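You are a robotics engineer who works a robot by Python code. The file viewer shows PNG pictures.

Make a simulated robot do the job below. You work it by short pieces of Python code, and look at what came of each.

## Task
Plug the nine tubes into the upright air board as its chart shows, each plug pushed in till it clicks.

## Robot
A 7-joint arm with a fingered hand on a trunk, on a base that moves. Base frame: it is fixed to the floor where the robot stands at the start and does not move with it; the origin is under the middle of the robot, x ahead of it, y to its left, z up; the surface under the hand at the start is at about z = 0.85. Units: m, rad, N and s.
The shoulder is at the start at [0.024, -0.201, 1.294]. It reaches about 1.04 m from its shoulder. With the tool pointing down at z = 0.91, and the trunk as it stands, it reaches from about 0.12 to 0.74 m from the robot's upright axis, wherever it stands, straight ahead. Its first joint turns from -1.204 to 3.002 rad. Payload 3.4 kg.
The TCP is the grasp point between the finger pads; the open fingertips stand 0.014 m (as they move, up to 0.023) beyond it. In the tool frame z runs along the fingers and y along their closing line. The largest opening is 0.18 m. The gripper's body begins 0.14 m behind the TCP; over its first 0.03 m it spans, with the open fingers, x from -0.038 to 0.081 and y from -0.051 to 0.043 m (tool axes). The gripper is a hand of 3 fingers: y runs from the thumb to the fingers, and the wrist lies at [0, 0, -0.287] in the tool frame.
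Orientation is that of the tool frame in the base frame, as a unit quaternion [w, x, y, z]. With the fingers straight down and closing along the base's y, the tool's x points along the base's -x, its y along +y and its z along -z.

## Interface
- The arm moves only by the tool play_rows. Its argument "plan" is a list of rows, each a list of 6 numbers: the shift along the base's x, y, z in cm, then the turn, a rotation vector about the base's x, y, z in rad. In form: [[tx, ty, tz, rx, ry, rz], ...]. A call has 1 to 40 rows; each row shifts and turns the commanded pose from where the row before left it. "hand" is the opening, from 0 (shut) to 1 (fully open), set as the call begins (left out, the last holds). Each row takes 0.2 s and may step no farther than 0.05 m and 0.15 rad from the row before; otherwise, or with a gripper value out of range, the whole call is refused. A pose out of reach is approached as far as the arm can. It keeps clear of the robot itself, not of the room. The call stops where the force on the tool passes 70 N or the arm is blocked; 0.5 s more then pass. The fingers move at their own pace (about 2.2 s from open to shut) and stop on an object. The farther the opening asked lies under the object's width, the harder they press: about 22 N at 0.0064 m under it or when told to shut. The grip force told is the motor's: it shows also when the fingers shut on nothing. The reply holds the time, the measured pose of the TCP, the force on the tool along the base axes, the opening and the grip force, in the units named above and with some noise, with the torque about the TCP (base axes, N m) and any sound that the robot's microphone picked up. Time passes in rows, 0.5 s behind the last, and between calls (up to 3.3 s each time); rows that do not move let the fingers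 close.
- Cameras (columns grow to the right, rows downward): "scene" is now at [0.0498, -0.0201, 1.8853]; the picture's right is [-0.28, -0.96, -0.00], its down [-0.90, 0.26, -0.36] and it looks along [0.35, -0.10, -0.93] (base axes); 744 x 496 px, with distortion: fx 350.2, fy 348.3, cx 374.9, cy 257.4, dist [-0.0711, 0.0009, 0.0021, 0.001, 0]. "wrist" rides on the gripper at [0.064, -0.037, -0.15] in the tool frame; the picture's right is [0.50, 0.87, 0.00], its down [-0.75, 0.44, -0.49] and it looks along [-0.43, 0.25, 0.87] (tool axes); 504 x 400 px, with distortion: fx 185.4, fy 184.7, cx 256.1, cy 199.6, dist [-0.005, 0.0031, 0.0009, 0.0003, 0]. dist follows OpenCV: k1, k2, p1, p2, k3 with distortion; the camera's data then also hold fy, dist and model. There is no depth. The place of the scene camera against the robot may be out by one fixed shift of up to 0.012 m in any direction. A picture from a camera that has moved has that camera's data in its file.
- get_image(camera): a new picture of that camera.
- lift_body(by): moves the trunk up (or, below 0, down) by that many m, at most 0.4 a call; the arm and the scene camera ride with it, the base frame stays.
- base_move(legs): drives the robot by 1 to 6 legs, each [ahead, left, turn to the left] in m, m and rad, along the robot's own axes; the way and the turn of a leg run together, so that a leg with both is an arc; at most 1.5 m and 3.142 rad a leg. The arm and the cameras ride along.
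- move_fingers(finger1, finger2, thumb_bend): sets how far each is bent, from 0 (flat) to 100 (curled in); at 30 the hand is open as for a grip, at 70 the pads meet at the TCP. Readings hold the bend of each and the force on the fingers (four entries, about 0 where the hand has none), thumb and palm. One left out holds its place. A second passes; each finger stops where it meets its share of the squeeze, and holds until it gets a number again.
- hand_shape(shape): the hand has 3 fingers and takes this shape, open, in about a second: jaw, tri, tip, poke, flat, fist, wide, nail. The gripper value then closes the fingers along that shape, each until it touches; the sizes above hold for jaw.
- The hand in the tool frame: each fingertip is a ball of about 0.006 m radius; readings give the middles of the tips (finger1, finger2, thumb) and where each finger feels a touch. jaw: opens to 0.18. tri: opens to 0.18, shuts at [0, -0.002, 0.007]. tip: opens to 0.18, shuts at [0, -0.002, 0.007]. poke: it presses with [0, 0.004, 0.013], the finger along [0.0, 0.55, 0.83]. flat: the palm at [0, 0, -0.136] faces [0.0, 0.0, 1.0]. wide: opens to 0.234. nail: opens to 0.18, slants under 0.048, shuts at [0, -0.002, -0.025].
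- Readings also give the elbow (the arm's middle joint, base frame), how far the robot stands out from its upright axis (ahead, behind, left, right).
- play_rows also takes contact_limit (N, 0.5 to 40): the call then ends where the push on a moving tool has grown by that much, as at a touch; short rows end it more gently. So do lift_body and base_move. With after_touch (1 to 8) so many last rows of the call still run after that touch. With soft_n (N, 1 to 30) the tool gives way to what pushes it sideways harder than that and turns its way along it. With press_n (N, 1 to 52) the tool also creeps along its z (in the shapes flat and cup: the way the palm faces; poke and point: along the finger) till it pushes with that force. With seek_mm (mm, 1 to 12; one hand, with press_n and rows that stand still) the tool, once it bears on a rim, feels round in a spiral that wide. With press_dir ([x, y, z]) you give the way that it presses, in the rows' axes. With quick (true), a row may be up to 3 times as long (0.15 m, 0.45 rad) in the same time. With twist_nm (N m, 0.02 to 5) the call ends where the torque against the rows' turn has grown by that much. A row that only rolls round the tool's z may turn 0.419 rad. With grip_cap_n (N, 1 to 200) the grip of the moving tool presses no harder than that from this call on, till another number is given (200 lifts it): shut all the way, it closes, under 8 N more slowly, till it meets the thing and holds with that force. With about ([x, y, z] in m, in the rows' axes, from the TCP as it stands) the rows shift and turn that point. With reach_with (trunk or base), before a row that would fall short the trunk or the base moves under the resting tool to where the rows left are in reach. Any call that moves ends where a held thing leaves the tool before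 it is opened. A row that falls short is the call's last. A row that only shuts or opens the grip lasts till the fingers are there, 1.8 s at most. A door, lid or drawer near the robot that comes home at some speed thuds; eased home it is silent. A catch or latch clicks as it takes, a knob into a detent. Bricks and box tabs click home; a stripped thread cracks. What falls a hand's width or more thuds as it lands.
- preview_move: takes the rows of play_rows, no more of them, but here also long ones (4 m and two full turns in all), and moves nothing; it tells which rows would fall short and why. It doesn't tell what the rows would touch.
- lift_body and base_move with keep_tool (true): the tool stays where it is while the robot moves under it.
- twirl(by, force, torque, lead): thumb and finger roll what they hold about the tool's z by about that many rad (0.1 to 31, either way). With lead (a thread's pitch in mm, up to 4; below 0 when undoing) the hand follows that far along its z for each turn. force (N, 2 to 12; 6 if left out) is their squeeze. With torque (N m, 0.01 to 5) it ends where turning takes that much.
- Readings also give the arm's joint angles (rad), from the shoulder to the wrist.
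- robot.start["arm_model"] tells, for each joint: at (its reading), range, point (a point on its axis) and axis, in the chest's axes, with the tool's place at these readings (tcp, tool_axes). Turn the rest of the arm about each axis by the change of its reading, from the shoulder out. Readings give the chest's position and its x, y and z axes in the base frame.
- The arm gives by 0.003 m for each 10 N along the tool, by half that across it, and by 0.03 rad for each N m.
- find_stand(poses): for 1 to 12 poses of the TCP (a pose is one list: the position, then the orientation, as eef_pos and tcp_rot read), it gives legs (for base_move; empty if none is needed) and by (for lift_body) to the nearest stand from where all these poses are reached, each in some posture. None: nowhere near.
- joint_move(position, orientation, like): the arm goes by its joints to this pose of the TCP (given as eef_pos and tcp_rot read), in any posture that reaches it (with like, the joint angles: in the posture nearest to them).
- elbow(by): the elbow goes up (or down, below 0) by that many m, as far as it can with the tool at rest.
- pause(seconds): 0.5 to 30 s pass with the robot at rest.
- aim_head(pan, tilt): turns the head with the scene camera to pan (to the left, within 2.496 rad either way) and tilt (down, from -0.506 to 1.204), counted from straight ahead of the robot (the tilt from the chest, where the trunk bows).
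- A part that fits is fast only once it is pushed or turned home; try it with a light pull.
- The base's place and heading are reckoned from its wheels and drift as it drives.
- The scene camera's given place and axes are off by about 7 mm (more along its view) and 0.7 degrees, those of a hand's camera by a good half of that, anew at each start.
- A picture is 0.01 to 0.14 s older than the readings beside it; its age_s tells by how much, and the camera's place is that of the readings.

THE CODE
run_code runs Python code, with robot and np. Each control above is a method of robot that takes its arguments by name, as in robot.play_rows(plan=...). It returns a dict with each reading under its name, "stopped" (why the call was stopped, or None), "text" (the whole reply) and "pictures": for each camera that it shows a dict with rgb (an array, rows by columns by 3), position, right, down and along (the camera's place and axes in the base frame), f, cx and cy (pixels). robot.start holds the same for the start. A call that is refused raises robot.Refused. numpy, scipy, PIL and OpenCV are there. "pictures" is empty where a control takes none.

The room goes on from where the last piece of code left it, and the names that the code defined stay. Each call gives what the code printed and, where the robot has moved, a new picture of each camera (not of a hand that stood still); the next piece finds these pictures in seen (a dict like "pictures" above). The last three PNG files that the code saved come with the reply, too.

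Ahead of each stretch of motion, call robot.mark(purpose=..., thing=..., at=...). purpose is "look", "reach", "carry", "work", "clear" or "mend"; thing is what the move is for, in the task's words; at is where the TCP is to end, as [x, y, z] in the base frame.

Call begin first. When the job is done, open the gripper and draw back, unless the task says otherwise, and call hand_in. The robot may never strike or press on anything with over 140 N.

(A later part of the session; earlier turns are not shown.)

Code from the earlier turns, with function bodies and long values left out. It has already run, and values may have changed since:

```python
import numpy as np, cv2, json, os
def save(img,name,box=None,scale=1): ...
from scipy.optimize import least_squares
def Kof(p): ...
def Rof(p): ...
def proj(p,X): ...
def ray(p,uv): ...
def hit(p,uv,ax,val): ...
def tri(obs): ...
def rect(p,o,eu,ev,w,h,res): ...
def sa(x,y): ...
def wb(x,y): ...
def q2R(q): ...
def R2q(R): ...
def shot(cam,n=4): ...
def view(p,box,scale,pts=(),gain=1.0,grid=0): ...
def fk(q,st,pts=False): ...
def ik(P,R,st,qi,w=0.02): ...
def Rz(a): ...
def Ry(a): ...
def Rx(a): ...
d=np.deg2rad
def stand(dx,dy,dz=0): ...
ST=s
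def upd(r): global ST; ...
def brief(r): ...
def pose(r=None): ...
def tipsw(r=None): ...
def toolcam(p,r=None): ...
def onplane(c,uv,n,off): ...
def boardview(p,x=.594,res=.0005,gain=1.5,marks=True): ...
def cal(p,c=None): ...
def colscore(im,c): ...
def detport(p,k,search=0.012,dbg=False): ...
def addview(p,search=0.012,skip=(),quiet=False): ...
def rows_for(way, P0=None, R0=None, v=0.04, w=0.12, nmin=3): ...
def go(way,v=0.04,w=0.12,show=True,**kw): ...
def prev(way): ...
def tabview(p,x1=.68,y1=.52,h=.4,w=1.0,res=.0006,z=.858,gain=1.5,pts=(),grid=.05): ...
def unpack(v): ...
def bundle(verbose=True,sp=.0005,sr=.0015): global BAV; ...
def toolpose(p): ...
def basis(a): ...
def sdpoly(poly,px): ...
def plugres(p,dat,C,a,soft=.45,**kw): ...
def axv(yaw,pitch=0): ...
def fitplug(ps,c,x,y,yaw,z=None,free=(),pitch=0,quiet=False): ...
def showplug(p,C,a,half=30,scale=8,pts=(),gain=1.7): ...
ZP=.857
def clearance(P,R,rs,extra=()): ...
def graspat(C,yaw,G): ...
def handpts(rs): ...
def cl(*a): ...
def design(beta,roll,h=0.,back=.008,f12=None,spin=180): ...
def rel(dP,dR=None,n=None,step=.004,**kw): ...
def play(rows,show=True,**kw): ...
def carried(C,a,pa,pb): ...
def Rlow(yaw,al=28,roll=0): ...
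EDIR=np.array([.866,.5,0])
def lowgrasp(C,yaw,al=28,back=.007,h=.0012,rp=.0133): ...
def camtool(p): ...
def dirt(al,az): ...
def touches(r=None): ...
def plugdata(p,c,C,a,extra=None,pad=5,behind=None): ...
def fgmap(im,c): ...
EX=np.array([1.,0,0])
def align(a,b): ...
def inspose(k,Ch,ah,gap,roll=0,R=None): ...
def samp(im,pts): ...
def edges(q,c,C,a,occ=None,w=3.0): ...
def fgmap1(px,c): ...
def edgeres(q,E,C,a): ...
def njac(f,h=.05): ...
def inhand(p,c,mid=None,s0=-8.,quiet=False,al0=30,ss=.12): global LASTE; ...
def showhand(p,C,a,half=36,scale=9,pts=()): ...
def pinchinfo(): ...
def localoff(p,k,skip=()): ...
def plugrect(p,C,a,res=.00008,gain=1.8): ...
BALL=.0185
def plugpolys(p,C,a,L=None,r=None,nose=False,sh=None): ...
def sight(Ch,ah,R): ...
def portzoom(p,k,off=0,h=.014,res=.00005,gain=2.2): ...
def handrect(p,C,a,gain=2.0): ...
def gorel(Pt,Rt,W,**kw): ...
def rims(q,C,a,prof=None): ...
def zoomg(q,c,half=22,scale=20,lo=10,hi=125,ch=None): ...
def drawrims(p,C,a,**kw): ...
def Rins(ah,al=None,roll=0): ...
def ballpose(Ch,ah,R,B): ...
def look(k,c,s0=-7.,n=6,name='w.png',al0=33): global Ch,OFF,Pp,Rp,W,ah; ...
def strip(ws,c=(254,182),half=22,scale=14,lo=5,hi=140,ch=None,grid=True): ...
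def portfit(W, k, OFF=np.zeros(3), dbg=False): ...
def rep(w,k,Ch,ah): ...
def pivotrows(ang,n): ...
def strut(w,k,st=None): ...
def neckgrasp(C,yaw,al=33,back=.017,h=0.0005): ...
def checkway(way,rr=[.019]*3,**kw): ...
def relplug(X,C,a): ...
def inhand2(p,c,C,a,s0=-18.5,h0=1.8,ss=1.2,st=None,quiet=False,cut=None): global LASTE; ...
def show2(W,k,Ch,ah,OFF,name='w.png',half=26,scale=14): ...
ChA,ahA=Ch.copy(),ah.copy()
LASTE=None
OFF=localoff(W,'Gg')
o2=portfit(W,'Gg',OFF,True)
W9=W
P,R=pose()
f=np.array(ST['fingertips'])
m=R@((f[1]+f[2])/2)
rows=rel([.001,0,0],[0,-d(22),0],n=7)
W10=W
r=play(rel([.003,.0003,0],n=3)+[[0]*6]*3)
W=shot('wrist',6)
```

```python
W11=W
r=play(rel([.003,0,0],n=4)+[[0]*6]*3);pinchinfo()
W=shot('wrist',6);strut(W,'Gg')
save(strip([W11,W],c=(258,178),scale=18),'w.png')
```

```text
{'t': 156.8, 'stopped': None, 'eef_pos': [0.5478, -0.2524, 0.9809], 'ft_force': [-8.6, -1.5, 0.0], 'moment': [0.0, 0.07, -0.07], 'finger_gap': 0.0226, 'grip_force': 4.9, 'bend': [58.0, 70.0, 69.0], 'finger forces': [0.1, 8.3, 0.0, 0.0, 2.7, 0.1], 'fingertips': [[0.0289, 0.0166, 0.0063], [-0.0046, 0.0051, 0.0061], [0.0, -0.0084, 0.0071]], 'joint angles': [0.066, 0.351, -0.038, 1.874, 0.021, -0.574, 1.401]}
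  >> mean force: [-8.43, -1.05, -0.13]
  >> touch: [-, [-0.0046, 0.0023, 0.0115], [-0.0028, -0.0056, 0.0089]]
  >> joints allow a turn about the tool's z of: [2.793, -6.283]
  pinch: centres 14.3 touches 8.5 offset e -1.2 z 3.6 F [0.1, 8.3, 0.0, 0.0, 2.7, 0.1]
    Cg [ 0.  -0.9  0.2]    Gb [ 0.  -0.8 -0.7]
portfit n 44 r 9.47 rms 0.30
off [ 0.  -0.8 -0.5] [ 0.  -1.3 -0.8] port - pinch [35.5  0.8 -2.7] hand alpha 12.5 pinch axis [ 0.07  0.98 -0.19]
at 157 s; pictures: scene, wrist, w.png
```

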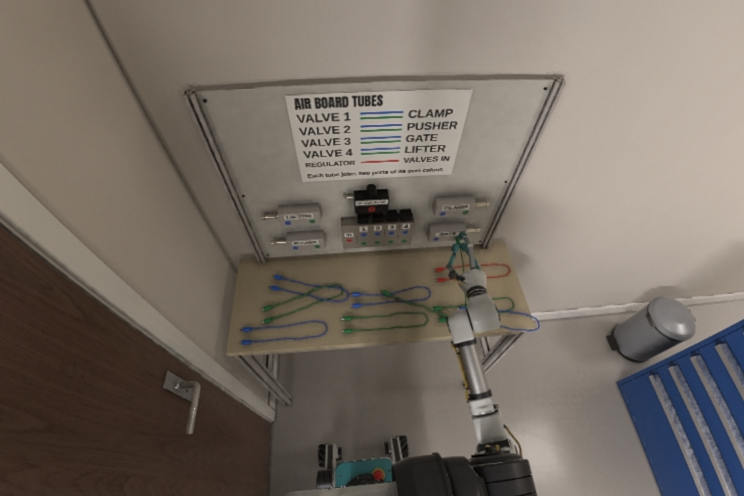

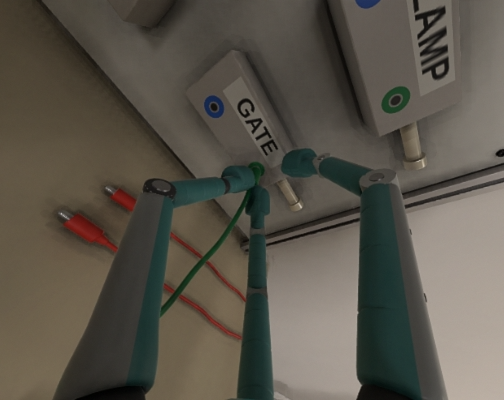

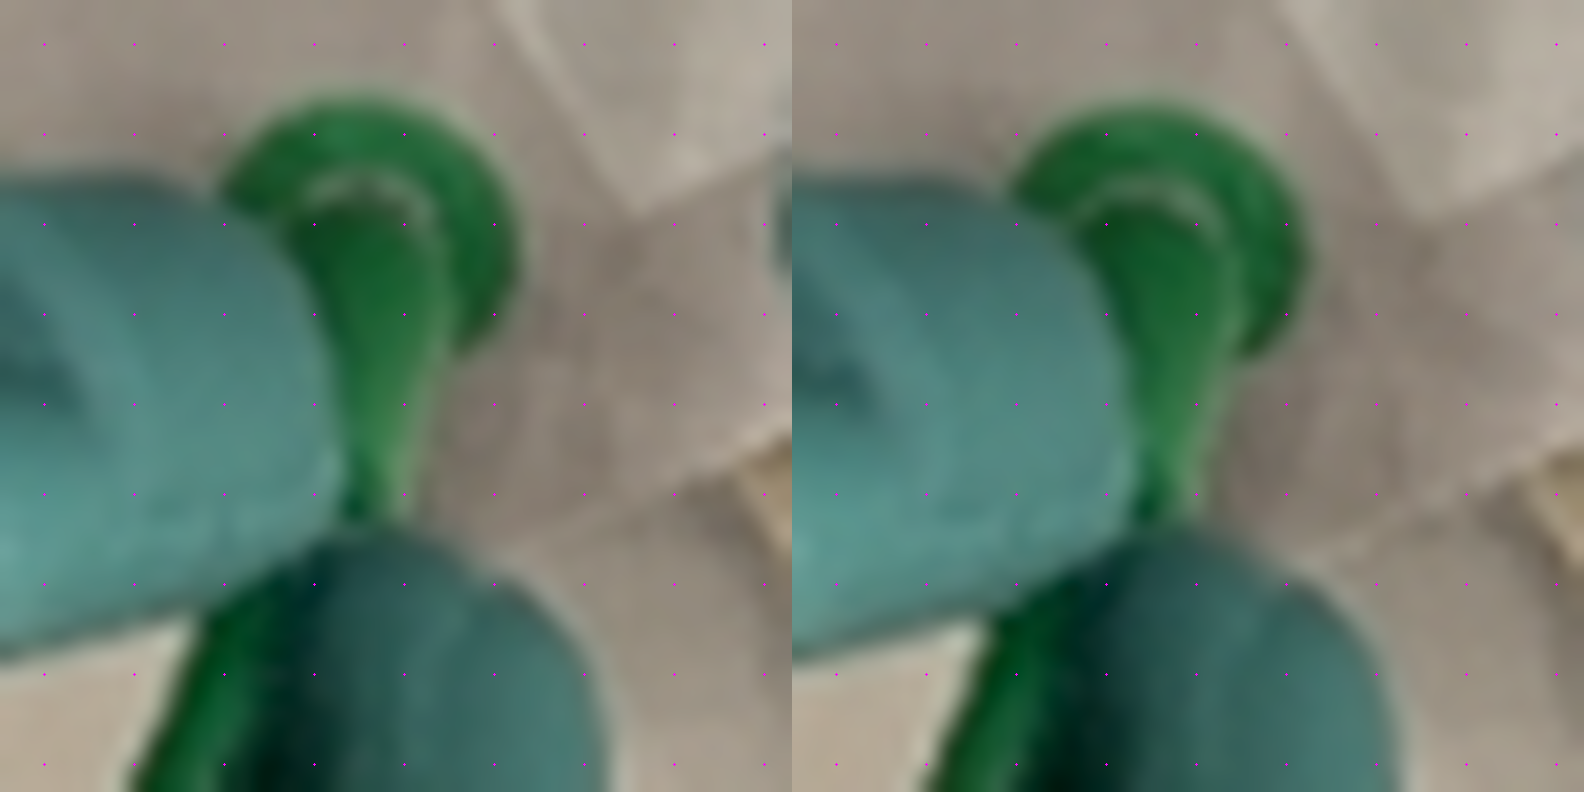

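```python
W12=W
r=play(rel([.003,0,0],n=4)+[[0]*6]*3);pinchinfo()
W=shot('wrist',6);strut(W,'Gg')
save(strip([W12,W],c=(258,178),scale=18),'w.png')
```

```text
{'t': 158.3, 'stopped': None, 'eef_pos': [0.5495, -0.2518, 0.9804], 'ft_force': [-12.2, -1.8, -0.4], 'moment': [0.01, 0.12, -0.02], 'finger_gap': 0.0243, 'grip_force': 7.0, 'bend': [57.0, 70.0, 69.0], 'finger forces': [0.1, 10.8, 0.1, 0.1, 3.8, 0.0], 'fingertips': [[0.0309, 0.0182, 0.0069], [-0.0046, 0.0051, 0.0061], [-0.0006, -0.0074, 0.0068]], 'joint angles': [0.072, 0.351, -0.04, 1.869, 0.023, -0.576, 1.401]}
  >> mean force: [-12.45, -1.24, -0.23]
  >> touch: [-, [-0.0048, 0.0031, 0.0125], [-0.0032, -0.0061, 0.0113]]
  >> joints allow a turn about the tool's z of: [2.793, -6.283]
  pinch: centres 13.1 touches 9.4 offset e -1.4 z 5.5 F [0.1, 10.8, 0.1, 0.1, 3.8, 0.0]
    Cg [0.  0.6 0. ]    Gb [ 0.   0.6 -1. ]
portfit n 45 r 9.39 rms 0.27
off [ 0.   0.6 -0.7] [ 0.   0.2 -0.9] port - pinch [34.3  2.  -2.7] hand alpha 12.6 pinch axis [ 0.05  0.98 -0.2 ]
at 158 s; pictures: scene, wrist, w.png
```

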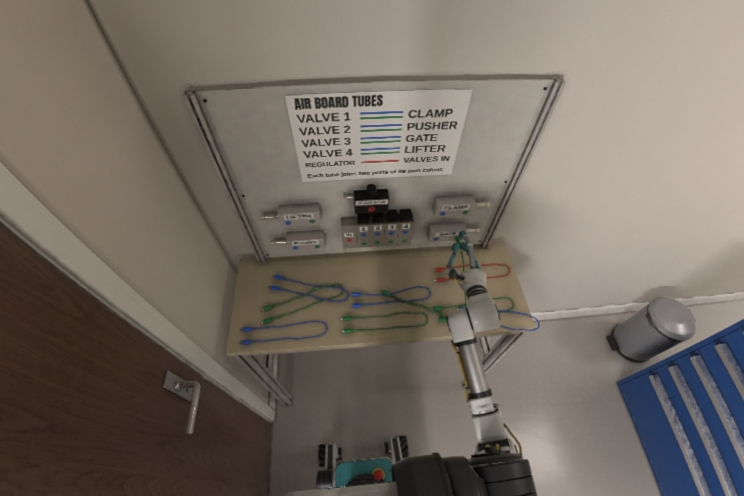

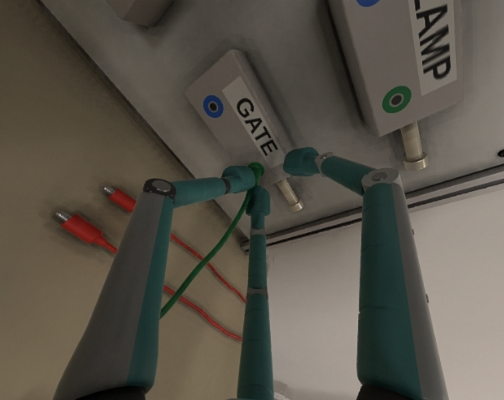

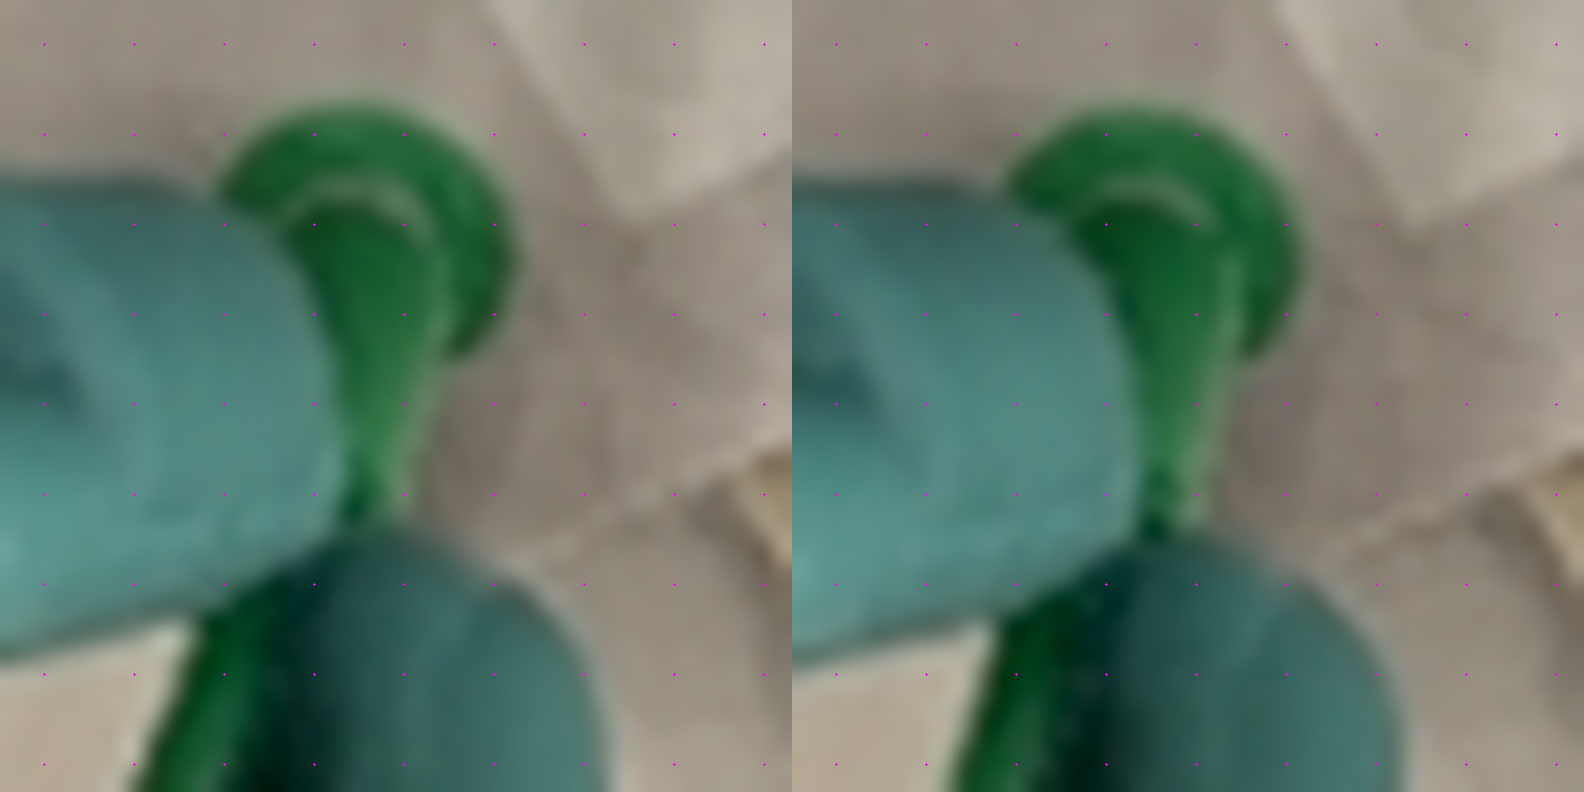

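```python
W13=W
r=play(rel([.003,.0005,0],n=4)+[[0]*6]*3);pinchinfo()
W=shot('wrist',6);strut(W,'Gg')
save(strip([W13,W],c=(258,178),scale=18),'w.png')
```

```text
{'t': 159.8, 'stopped': None, 'eef_pos': [0.5534, -0.2527, 0.9805], 'ft_force': [-12.2, -0.8, 0.4], 'moment': [-0.01, 0.09, -0.07], 'finger_gap': 0.0243, 'grip_force': 7.3, 'bend': [57.0, 70.0, 69.0], 'finger forces': [0.0, 11.8, 0.0, 0.1, 3.1, 0.1], 'fingertips': [[0.0309, 0.0182, 0.0069], [-0.0046, 0.0051, 0.0061], [-0.0006, -0.0074, 0.0068]], 'joint angles': [0.082, 0.347, -0.044, 1.857, 0.021, -0.574, 1.398]}
  >> mean force: [-12.43, -1.22, 0.84]
  >> touch: [-, [-0.0055, 0.0036, 0.0119], [-0.0026, -0.0052, 0.0106]]
  >> joints allow a turn about the tool's z of: [2.793, -6.283]
  >> heard: snap
  pinch: centres 13.1 touches 9.4 offset e -1.1 z 4.8 F [0.0, 11.8, 0.0, 0.1, 3.1, 0.1]
    Cg [ 0.  -0.2  1. ]    Gb [ 0.  -0.1  0.1]
portfit n 38 r 9.49 rms 0.31
off [ 0.  -0.1  0.4] [ 0.  -0.6  0.1] port - pinch [30.6  1.1 -2.3] hand alpha 12.5 pinch axis [ 0.05  0.98 -0.2 ]
at 160 s; pictures: scene, wrist, w.png
```

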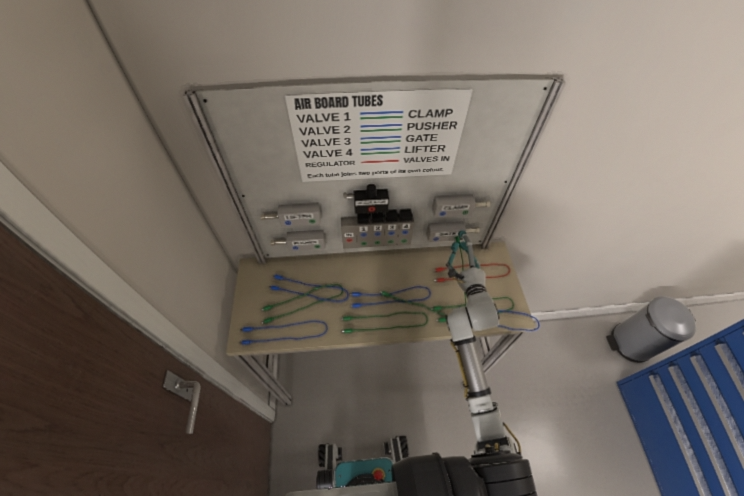

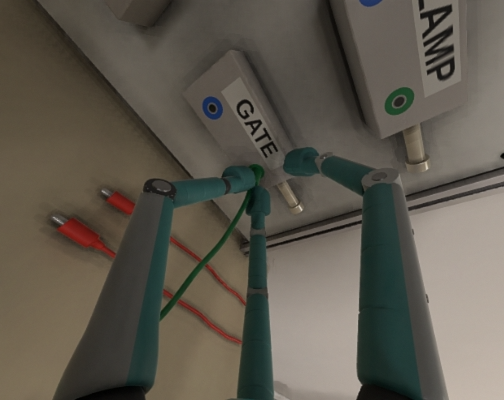

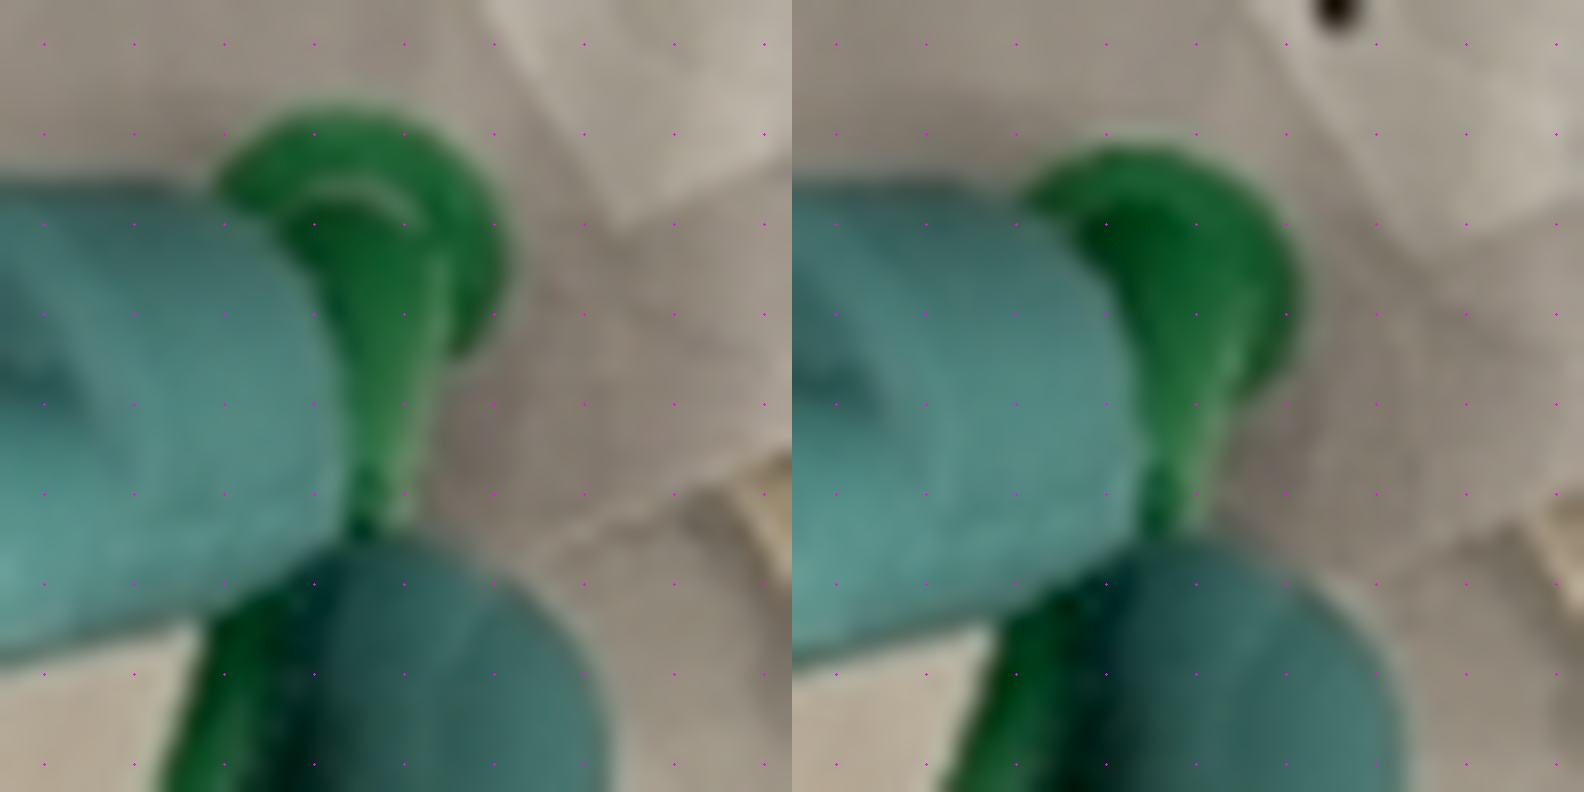

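```python
W14=W
robot.mark(purpose='work',thing='light pull on the green plug in GATE',at=(pose()[0]-.007*EX).round(3).tolist())
r=play(rel([-.0075,0,0],n=3)+[[0]*6]*3);pinchinfo()
W=shot('wrist',6);strut(W,'Gg')
save(strip([W14,W],c=(258,178),scale=18),'w.png')
```

```text
{'t': 161.1, 'stopped': None, 'eef_pos': [0.5511, -0.2501, 0.9809], 'ft_force': [1.1, -0.9, 1.0], 'moment': [-0.04, -0.01, -0.01], 'finger_gap': 0.024, 'grip_force': 1.5, 'bend': [57.0, 70.0, 69.0], 'finger forces': [0.0, 1.3, 0.1, 0.0, 1.4, 0.0], 'fingertips': [[0.0309, 0.0182, 0.0069], [-0.0055, 0.006, 0.0069], [0.0001, -0.0069, 0.0065]], 'joint angles': [0.072, 0.349, -0.04, 1.869, 0.024, -0.571, 1.398]}
  >> mean force: [0.0, -0.15, 0.25]
  >> touch: [-, [-0.0057, 0.0011, 0.0079], [-0.004, -0.0041, 0.0079]]
  >> joints allow a turn about the tool's z of: [2.793, -6.283]
  pinch: centres 14.1 touches 5.5 offset e -2.4 z 1.2 F [0.0, 1.3, 0.1, 0.0, 1.4, 0.0]
    Cg [ 0.  -1.4 -0.5]    Gb [ 0.  -1.9 -0.6]
portfit n 40 r 9.62 rms 0.34
off [ 0.  -1.8 -0.6] [ 0.  -2.1 -0.7] port - pinch [30.7  1.3 -2.5] hand alpha 12.4 pinch axis [-0.01  1.   -0.09]
at 161 s; pictures: scene, wrist, w.png
```

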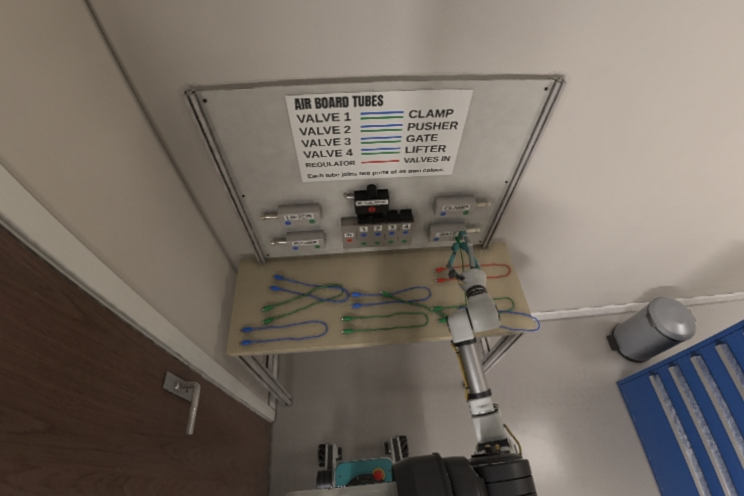

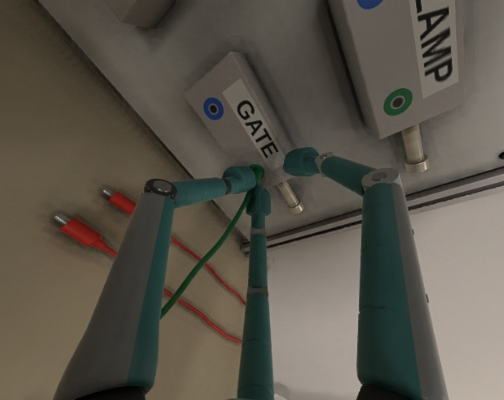

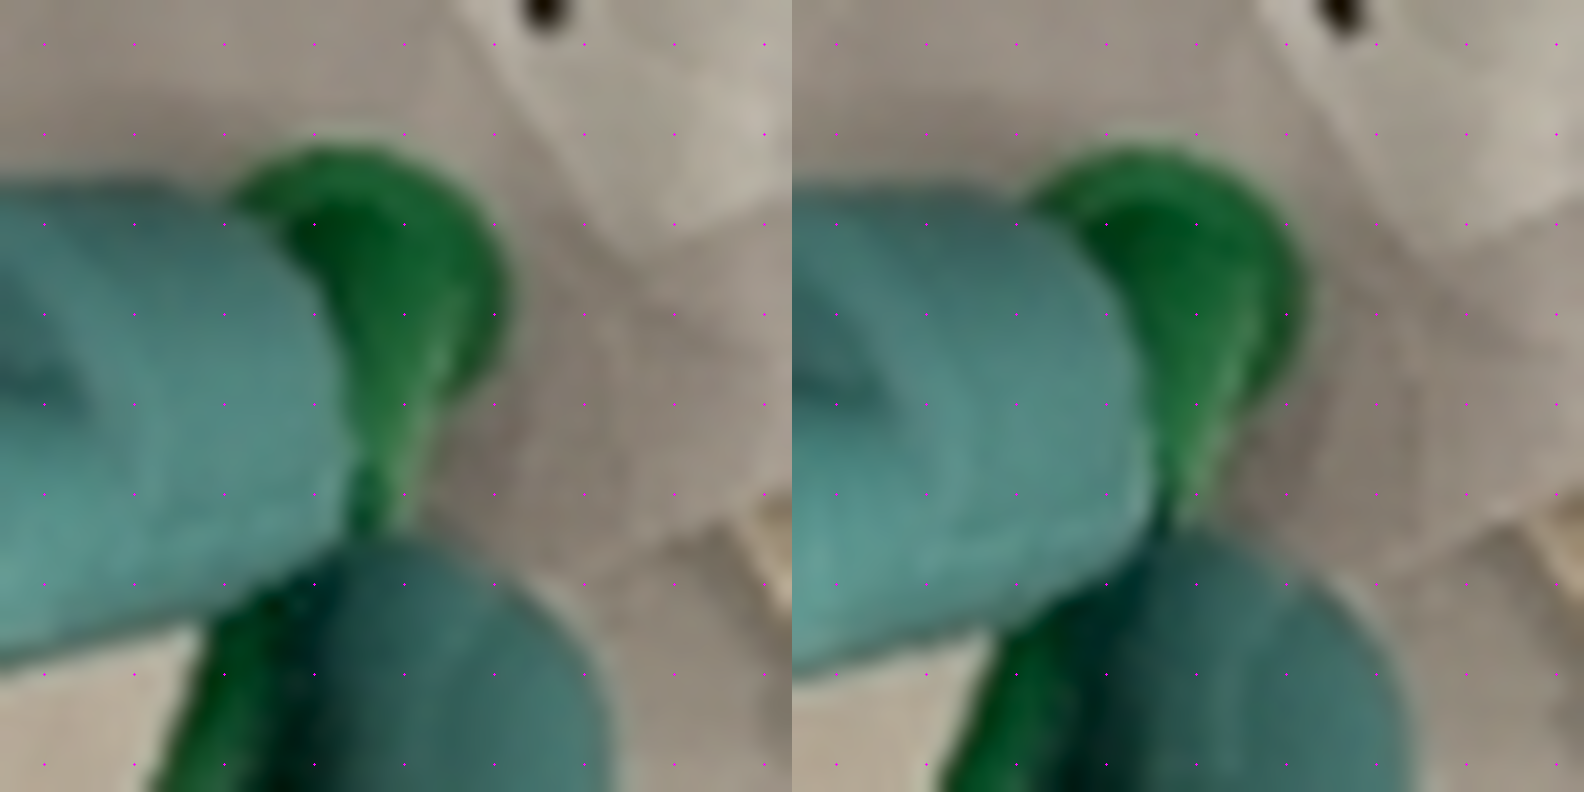

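```python
r=play(rel([-.003,0,0],n=2)+[[0]*6]*2);pinchinfo()
W=shot('wrist',4);strut(W,'Gg')
P,R=pose()
C0=np.array([.462,.003,ZP]);yaw=56
Pg,Rg=neckgrasp(C0,yaw,35,.0195)
Ph=Pg+[0,0,.022]-.004*axv(yaw)
way=[(P+[-.018,0,.022],Rlow(0,16)),(np.array([.485,-.17,.99]),Rlow(18,28)),(Ph,Rg)]
checkway(way,v=.04,w=.12)
```

```text
{'t': 162.0, 'stopped': None, 'eef_pos': [0.5478, -0.2509, 0.9817], 'ft_force': [0.2, 0.4, 0.0], 'moment': [-0.02, -0.01, -0.03], 'finger_gap': 0.0228, 'grip_force': 0.2, 'bend': [57.0, 71.0, 71.0], 'finger forces': [0.0, 0.6, 0.0, 0.1, 0.5, 0.1], 'fingertips': [[0.0309, 0.0182, 0.0069], [-0.0016, 0.0031, 0.0064], [0.0002, -0.0046, 0.006]], 'joint angles': [0.063, 0.349, -0.037, 1.88, 0.023, -0.572, 1.398]}
  >> mean force: [0.12, -0.02, 1.23]
  >> touch: [-, [-0.0043, 0.0004, 0.0112], [-0.0038, -0.0028, 0.01]]
  >> joints allow a turn about the tool's z of: [2.793, -6.283]
  pinch: centres 7.9 touches 3.5 offset e -3.1 z 4.4 F [0.0, 0.6, 0.0, 0.1, 0.5, 0.1]
    Cg [ 0.  -0.8  1.5]    Gb [ 0.  -1.4  1.2]
portfit n 44 r 9.65 rms 0.36
off [ 0.  -1.2  1.3] [ 0.  -1.4  1.2] port - pinch [34.4 -0.3 -4.6] hand alpha 12.4 pinch axis [-0.07  0.96 -0.26]
12 ['G 31.8 #0', 'G 45.9 #0', 'G 61.1 #0', 'G 73.5 #0', 'G 83.4 #0', 'G 93.8 #0', 'valves 103.3 #0', 'valves 109.8 #0', 'valves 117.6 #0', 'valves 127.0 #1', 'valves 132.2 #5', 'valves 133.8 #6']
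every row is in reach
fingertips at the last pose, as now bent (base frame): [[0.463, 0.003, 0.912], [0.454, -0.017, 0.884], [0.446, -0.014, 0.881]]
at 162 s; pictures: scene, wrist
```

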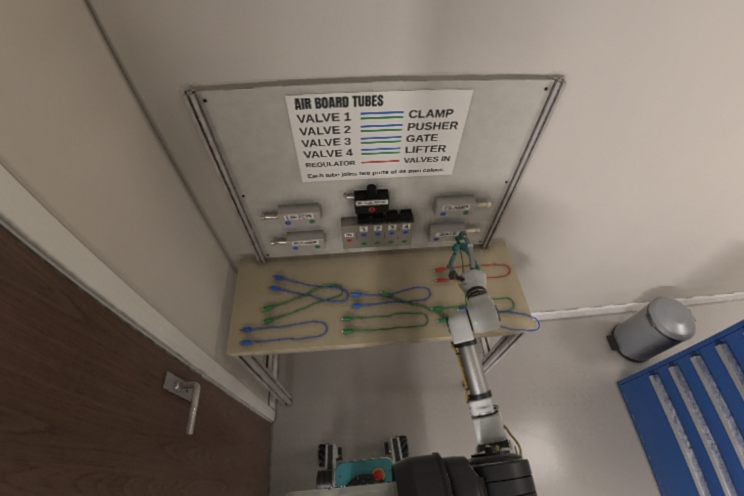

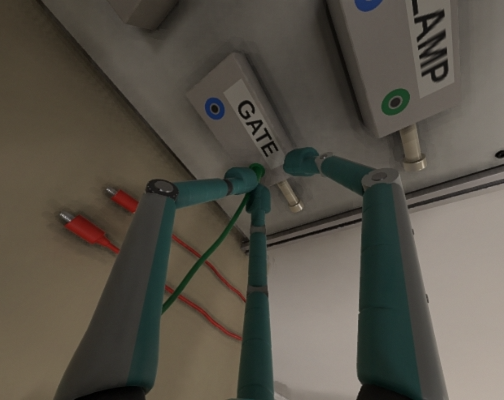

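```python
DONE=['Gg']
S=shot('scene',6)
C,a=fitplug([S],'g',.462,.003,56,z=.859)
yaw=np.rad2deg(np.arctan2(a[1],a[0]))
Pg,Rg=neckgrasp(C,yaw,35,.0195)
Ph=Pg+[0,0,.016]-.004*axv(yaw)
way=[(P+[-.018,0,.022],Rlow(0,16)),(np.array([.485,-.17,.99]),Rlow(18,28)),(Ph,Rg)]
robot.mark(purpose='reach',thing='other plug of the GATE green tube',at=Pg.round(3).tolist())
go(way,v=.04,w=.12,hand=.15)
W=shot('wrist',6)
C,a=fitplug([W],'g',C[0],C[1],yaw,z=.859)
def hoverview(W,C,a,name='w.png'):
    save(np.hstack([drawrims(W,C,a,half=26,scale=12),tabview(cal(W),x1=C[0]+.05,y1=C[1]+.045,h=.1,w=.1,res=.00016,z=.856,grid=.01)[:624]]),name)
hoverview(W,C,a)
```

```text
plug {'x': 454.7, 'y': -0.5, 'yaw': 57.6} rms 0.194 138
{'t': 164.9, 'stopped': None, 'eef_pos': [0.4392, -0.0202, 0.8833], 'ft_force': [0.4, -0.4, 0.7], 'moment': [-0.02, 0.0, 0.04], 'finger_gap': 0.027, 'grip_force': 0.2, 'bend': [64.0, 64.0, 64.0], 'finger forces': [0.0, 0.0, 0.1, 0.1, 0.0, 0.0], 'fingertips': [[0.0184, 0.0096, 0.007], [-0.0172, 0.0098, 0.0067], [-0.0003, -0.0205, 0.0074]], 'joint angles': [0.347, 0.909, -0.618, 1.96, 1.312, -0.742, 0.564]}
  >> joints allow a turn about the tool's z of: [3.316, -3.665]
  err mm [-1.4  2.5 -0.4] deg [-0.04 -0.13 -0.04]
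plug {'x': 457.7, 'y': 4.5, 'yaw': 56.9} rms 0.131 520
at 165 s; pictures: scene, wrist, w.png
```

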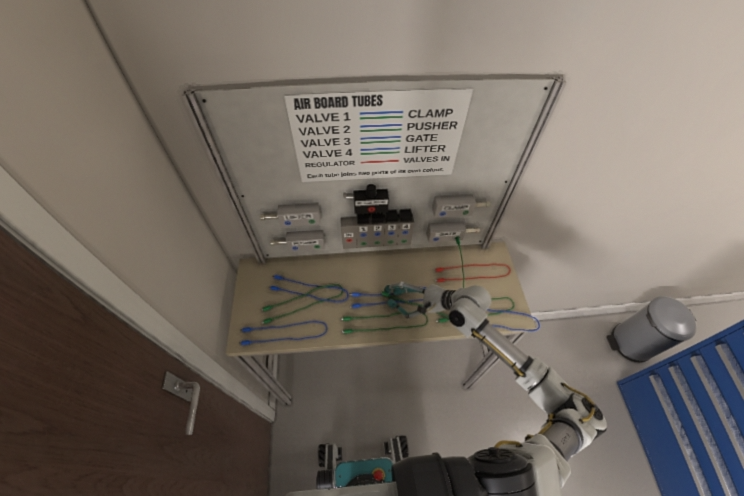

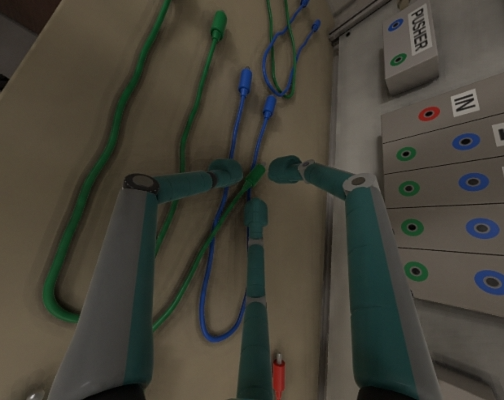

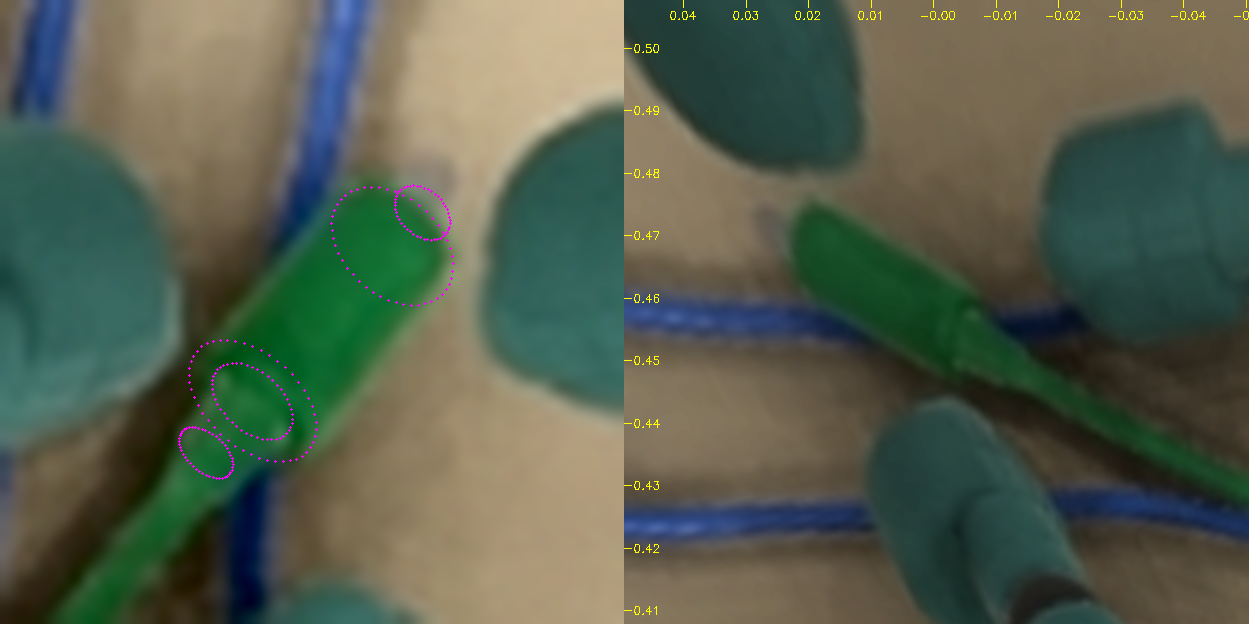

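```python
C2,a2=fitplug([W,S],'g',C[0],C[1],57,z=.861,free=('z','pitch'))
C3,a3=fitplug([W],'g',C[0],C[1],57,z=.8607,free=('pitch',))
save(np.hstack([drawrims(W,C2,a2,half=26,scale=12),drawrims(W,C3,a3,half=26,scale=12),drawrims(S,C2,a2,half=13,scale=24,hi=180)]),'w.png')
# bias of the scene camera on undisturbed plugs near by
for c,x,y in [('b',.466,.105),('b',.423,.105),('g',.379,.138)]:
    fitplug([S],c,x,y,91);fitplug([W],c,x,y,91)
```

```text
plug {'x': 460.4, 'y': 6.0, 'yaw': 60.6, 'z': 855.8, 'pitch': 9.5} rms 0.145 674
plug {'x': 456.1, 'y': 3.5, 'yaw': 56.5, 'pitch': -1.0} rms 0.135 518
plug {'x': 465.8, 'y': 103.5, 'yaw': 84.9} rms 0.084 136
plug {'x': 464.9, 'y': 103.8, 'yaw': 84.0} rms 0.155 441
plug {'x': 424.2, 'y': 104.6, 'yaw': 93.7} rms 0.075 141
plug {'x': 422.7, 'y': 104.7, 'yaw': 93.3} rms 0.054 567
plug {'x': 380.5, 'y': 134.2, 'yaw': 92.1} rms 0.153 145
plug {'x': 379.0, 'y': 136.8, 'yaw': 90.7} rms 0.133 665
at 165 s; pictures: w.png
```

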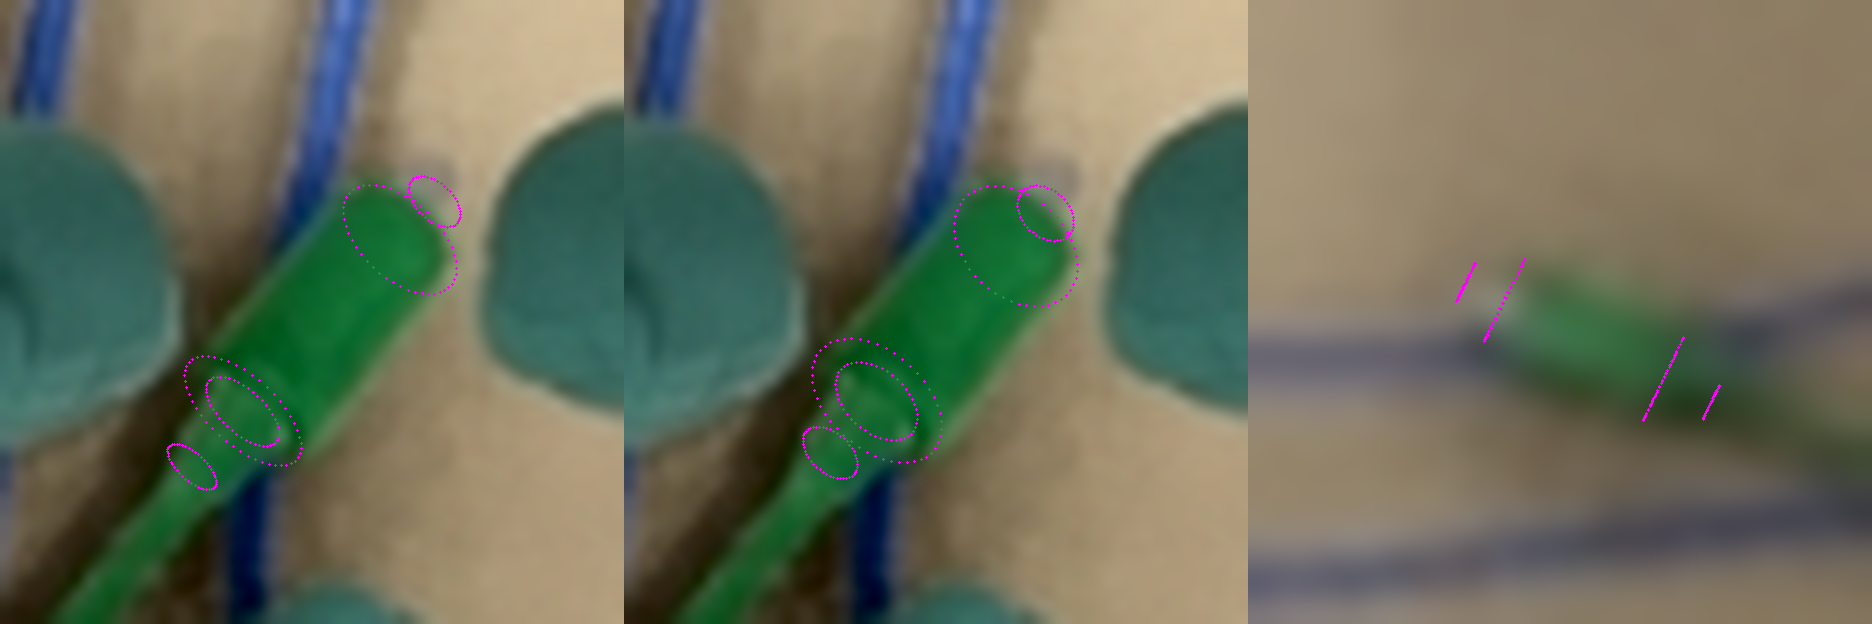

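```python
def fitedge(p,c,C,a,z=None,pitch=None,quiet=False,bias=.5,occ=None):
    # edge fit of a lying plug; x,y,yaw free, z and pitch given
    global LASTE
    q=cal(p);z=ZP if z is None else z;pitch=pitch or 0
    if occ is None: occ=~fgmap(q['rgb'],c)[1]
    u=np.r_[C[:2]*1e3,np.rad2deg(np.arctan2(a[1],a[0])),bias]
    def un(u): return np.array([u[0]/1e3,u[1]/1e3,z]),axv(u[2],pitch)
    for it in range(3):
        E=edges(q,c,*un(u),occ)
        def f(u): return np.r_[edgeres(q,E,*un(u))+u[3],(u[3]-bias)*1.]
        o=least_squares(f,u,loss='soft_l1',f_scale=.5,jac=njac(f));u=o.x
    LASTE=E
    if not quiet: print('edgefit',u.round(2),'z %.1f pitch %.0f'%(z*1e3,pitch),'rms %.2f n %d'%(np.sqrt(np.mean(o.fun**2)),len(E)))
    return un(u)
def drawm(p,C,a,half=24,scale=13,**kw):
    q=cal(p);im,f=zoomg(q,proj(q,C),half,scale,**kw)
    for rg in rims(q,C,a,[(12.,6.2),(-12.,6.2),(-12,4.1),(-20,2.7)]):
        for pt in f(rg): cv2.circle(im,(int(round(pt[0])),int(round(pt[1]))),1,(255,0,255),-1)
    B=C+BALL*a;b=f(proj(q,B));cv2.circle(im,(int(b[0]),int(b[1])),int(scale*2.6*q['f']/np.linalg.norm(B-q['position'])/1e3),(0,255,255),1)
    return im
ims=[]
for z,pt in [(.8607,0),(.860,7),(.8595,14)]:
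    Cx,ax_=fitedge(W,'g',C3,a3,z,pt);ims.append(drawm(W,Cx,ax_))
save(np.hstack(ims),'w.png')
save(zoomg(W,proj(cal(W),C3),24,20,ch='y',lo=20,hi=120)[0],'s.png')
```

```text
edgefit [456.11   3.69  58.68   0.07] z 860.7 pitch 0 rms 0.39 n 66
edgefit [456.63   3.91  62.07   0.17] z 860.0 pitch 7 rms 0.33 n 70
edgefit [457.11   4.16  65.55   0.26] z 859.5 pitch 14 rms 0.31 n 71
at 165 s; pictures: w.png, s.png
```

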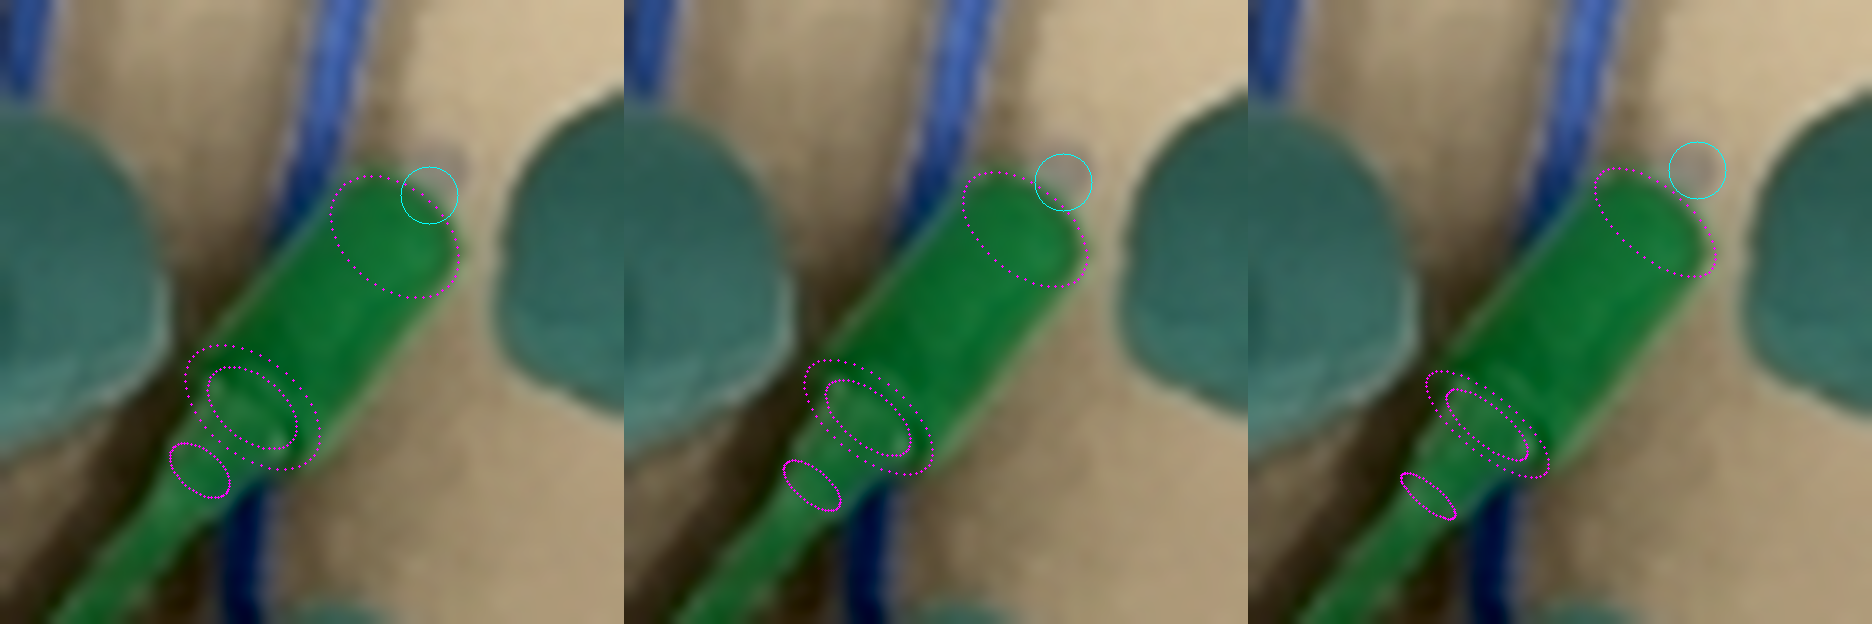

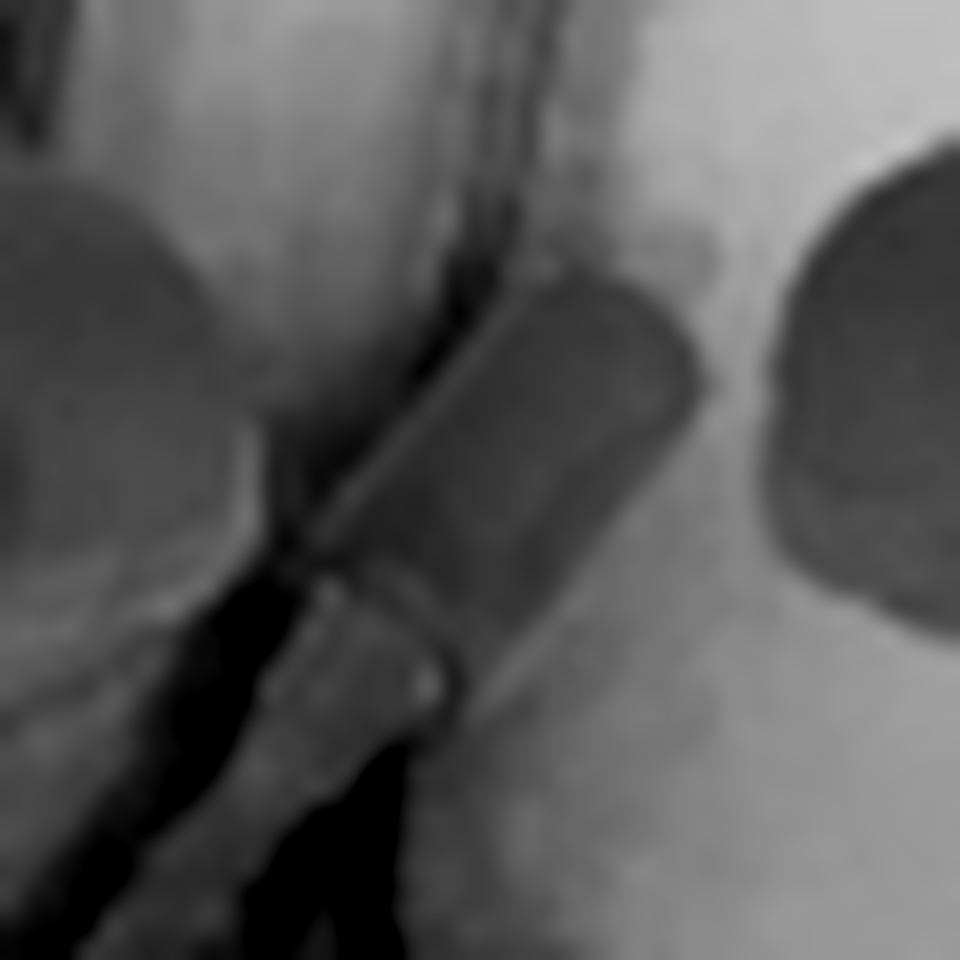

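```python
C,a=fitedge(W,'g',C3,a3,.8595,10);yaw=np.rad2deg(np.arctan2(a[1],a[0]))
r=upd(robot.move_fingers(finger1=61,finger2=68.2,thumb_bend=68.2));print(ST['bend'],ST['fingertips'])
def neckpose(C,a,al=35,back=.021,hz=.0078,rp=.0107,yaw=None):
    yaw=np.rad2deg(np.arctan2(a[1],a[0])) if yaw is None else yaw
    R=Rlow(yaw,al);mid=-.5*rp*EDIR+[0,0,.007];N=C-back*a;N[2]=.8503+hz
    return N-R@mid,R
Pg,Rg=neckpose(C,a,35,.0215,.009,yaw=yaw-2)
Pp,Rp=toolpose(W)
play(rows_for([(Pg+[0,0,.006],Rg),(Pg,Rg)],Pp,Rp,v=.005,w=.06),contact_limit=2.5)
W1=shot('wrist',6)
Pp,Rp=toolpose(W1);f=np.array(ST['fingertips']);print(relplug(Pp+f@Rp.T,C,a),(Pp+f@Rp.T)[:,2])
save(np.hstack([drawm(W1,C,a,26,12),strip([W1],c=(256,180),half=26,scale=12)]),'w.png')
```

```text
edgefit [457.16   4.2   63.5    0.22] z 859.5 pitch 10 rms 0.31 n 67
[61.0, 67.0, 67.0] [[0.0234, 0.0131, 0.0067], [-0.0107, 0.0064, 0.0074], [-0.0003, -0.0148, 0.0071]]
{'t': 167.4, 'stopped': None, 'eef_pos': [0.4478, -0.0191, 0.868], 'ft_force': [0.1, -0.3, -0.1], 'moment': [0.0, 0.02, -0.03], 'finger_gap': 0.0187, 'grip_force': 0.2, 'bend': [61.0, 68.0, 68.0], 'finger forces': [0.0, 0.0, 0.0, 0.0, 0.2, 0.1], 'fingertips': [[0.0234, 0.0131, 0.0067], [-0.0089, 0.0054, 0.007], [0.0002, -0.0115, 0.0074]], 'joint angles': [0.403, 0.873, -0.632, 1.859, 1.442, -0.791, 0.396]}
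  >> joints allow a turn about the tool's z of: [2.618, -3.316]
[[  0.   -2.9  27.9]
 [-22.6 -11.6   5.1]
 [-22.    7.6   4.3]] [0.8869 0.8606 0.86  ]
at 168 s; pictures: scene, wrist, w.png
```

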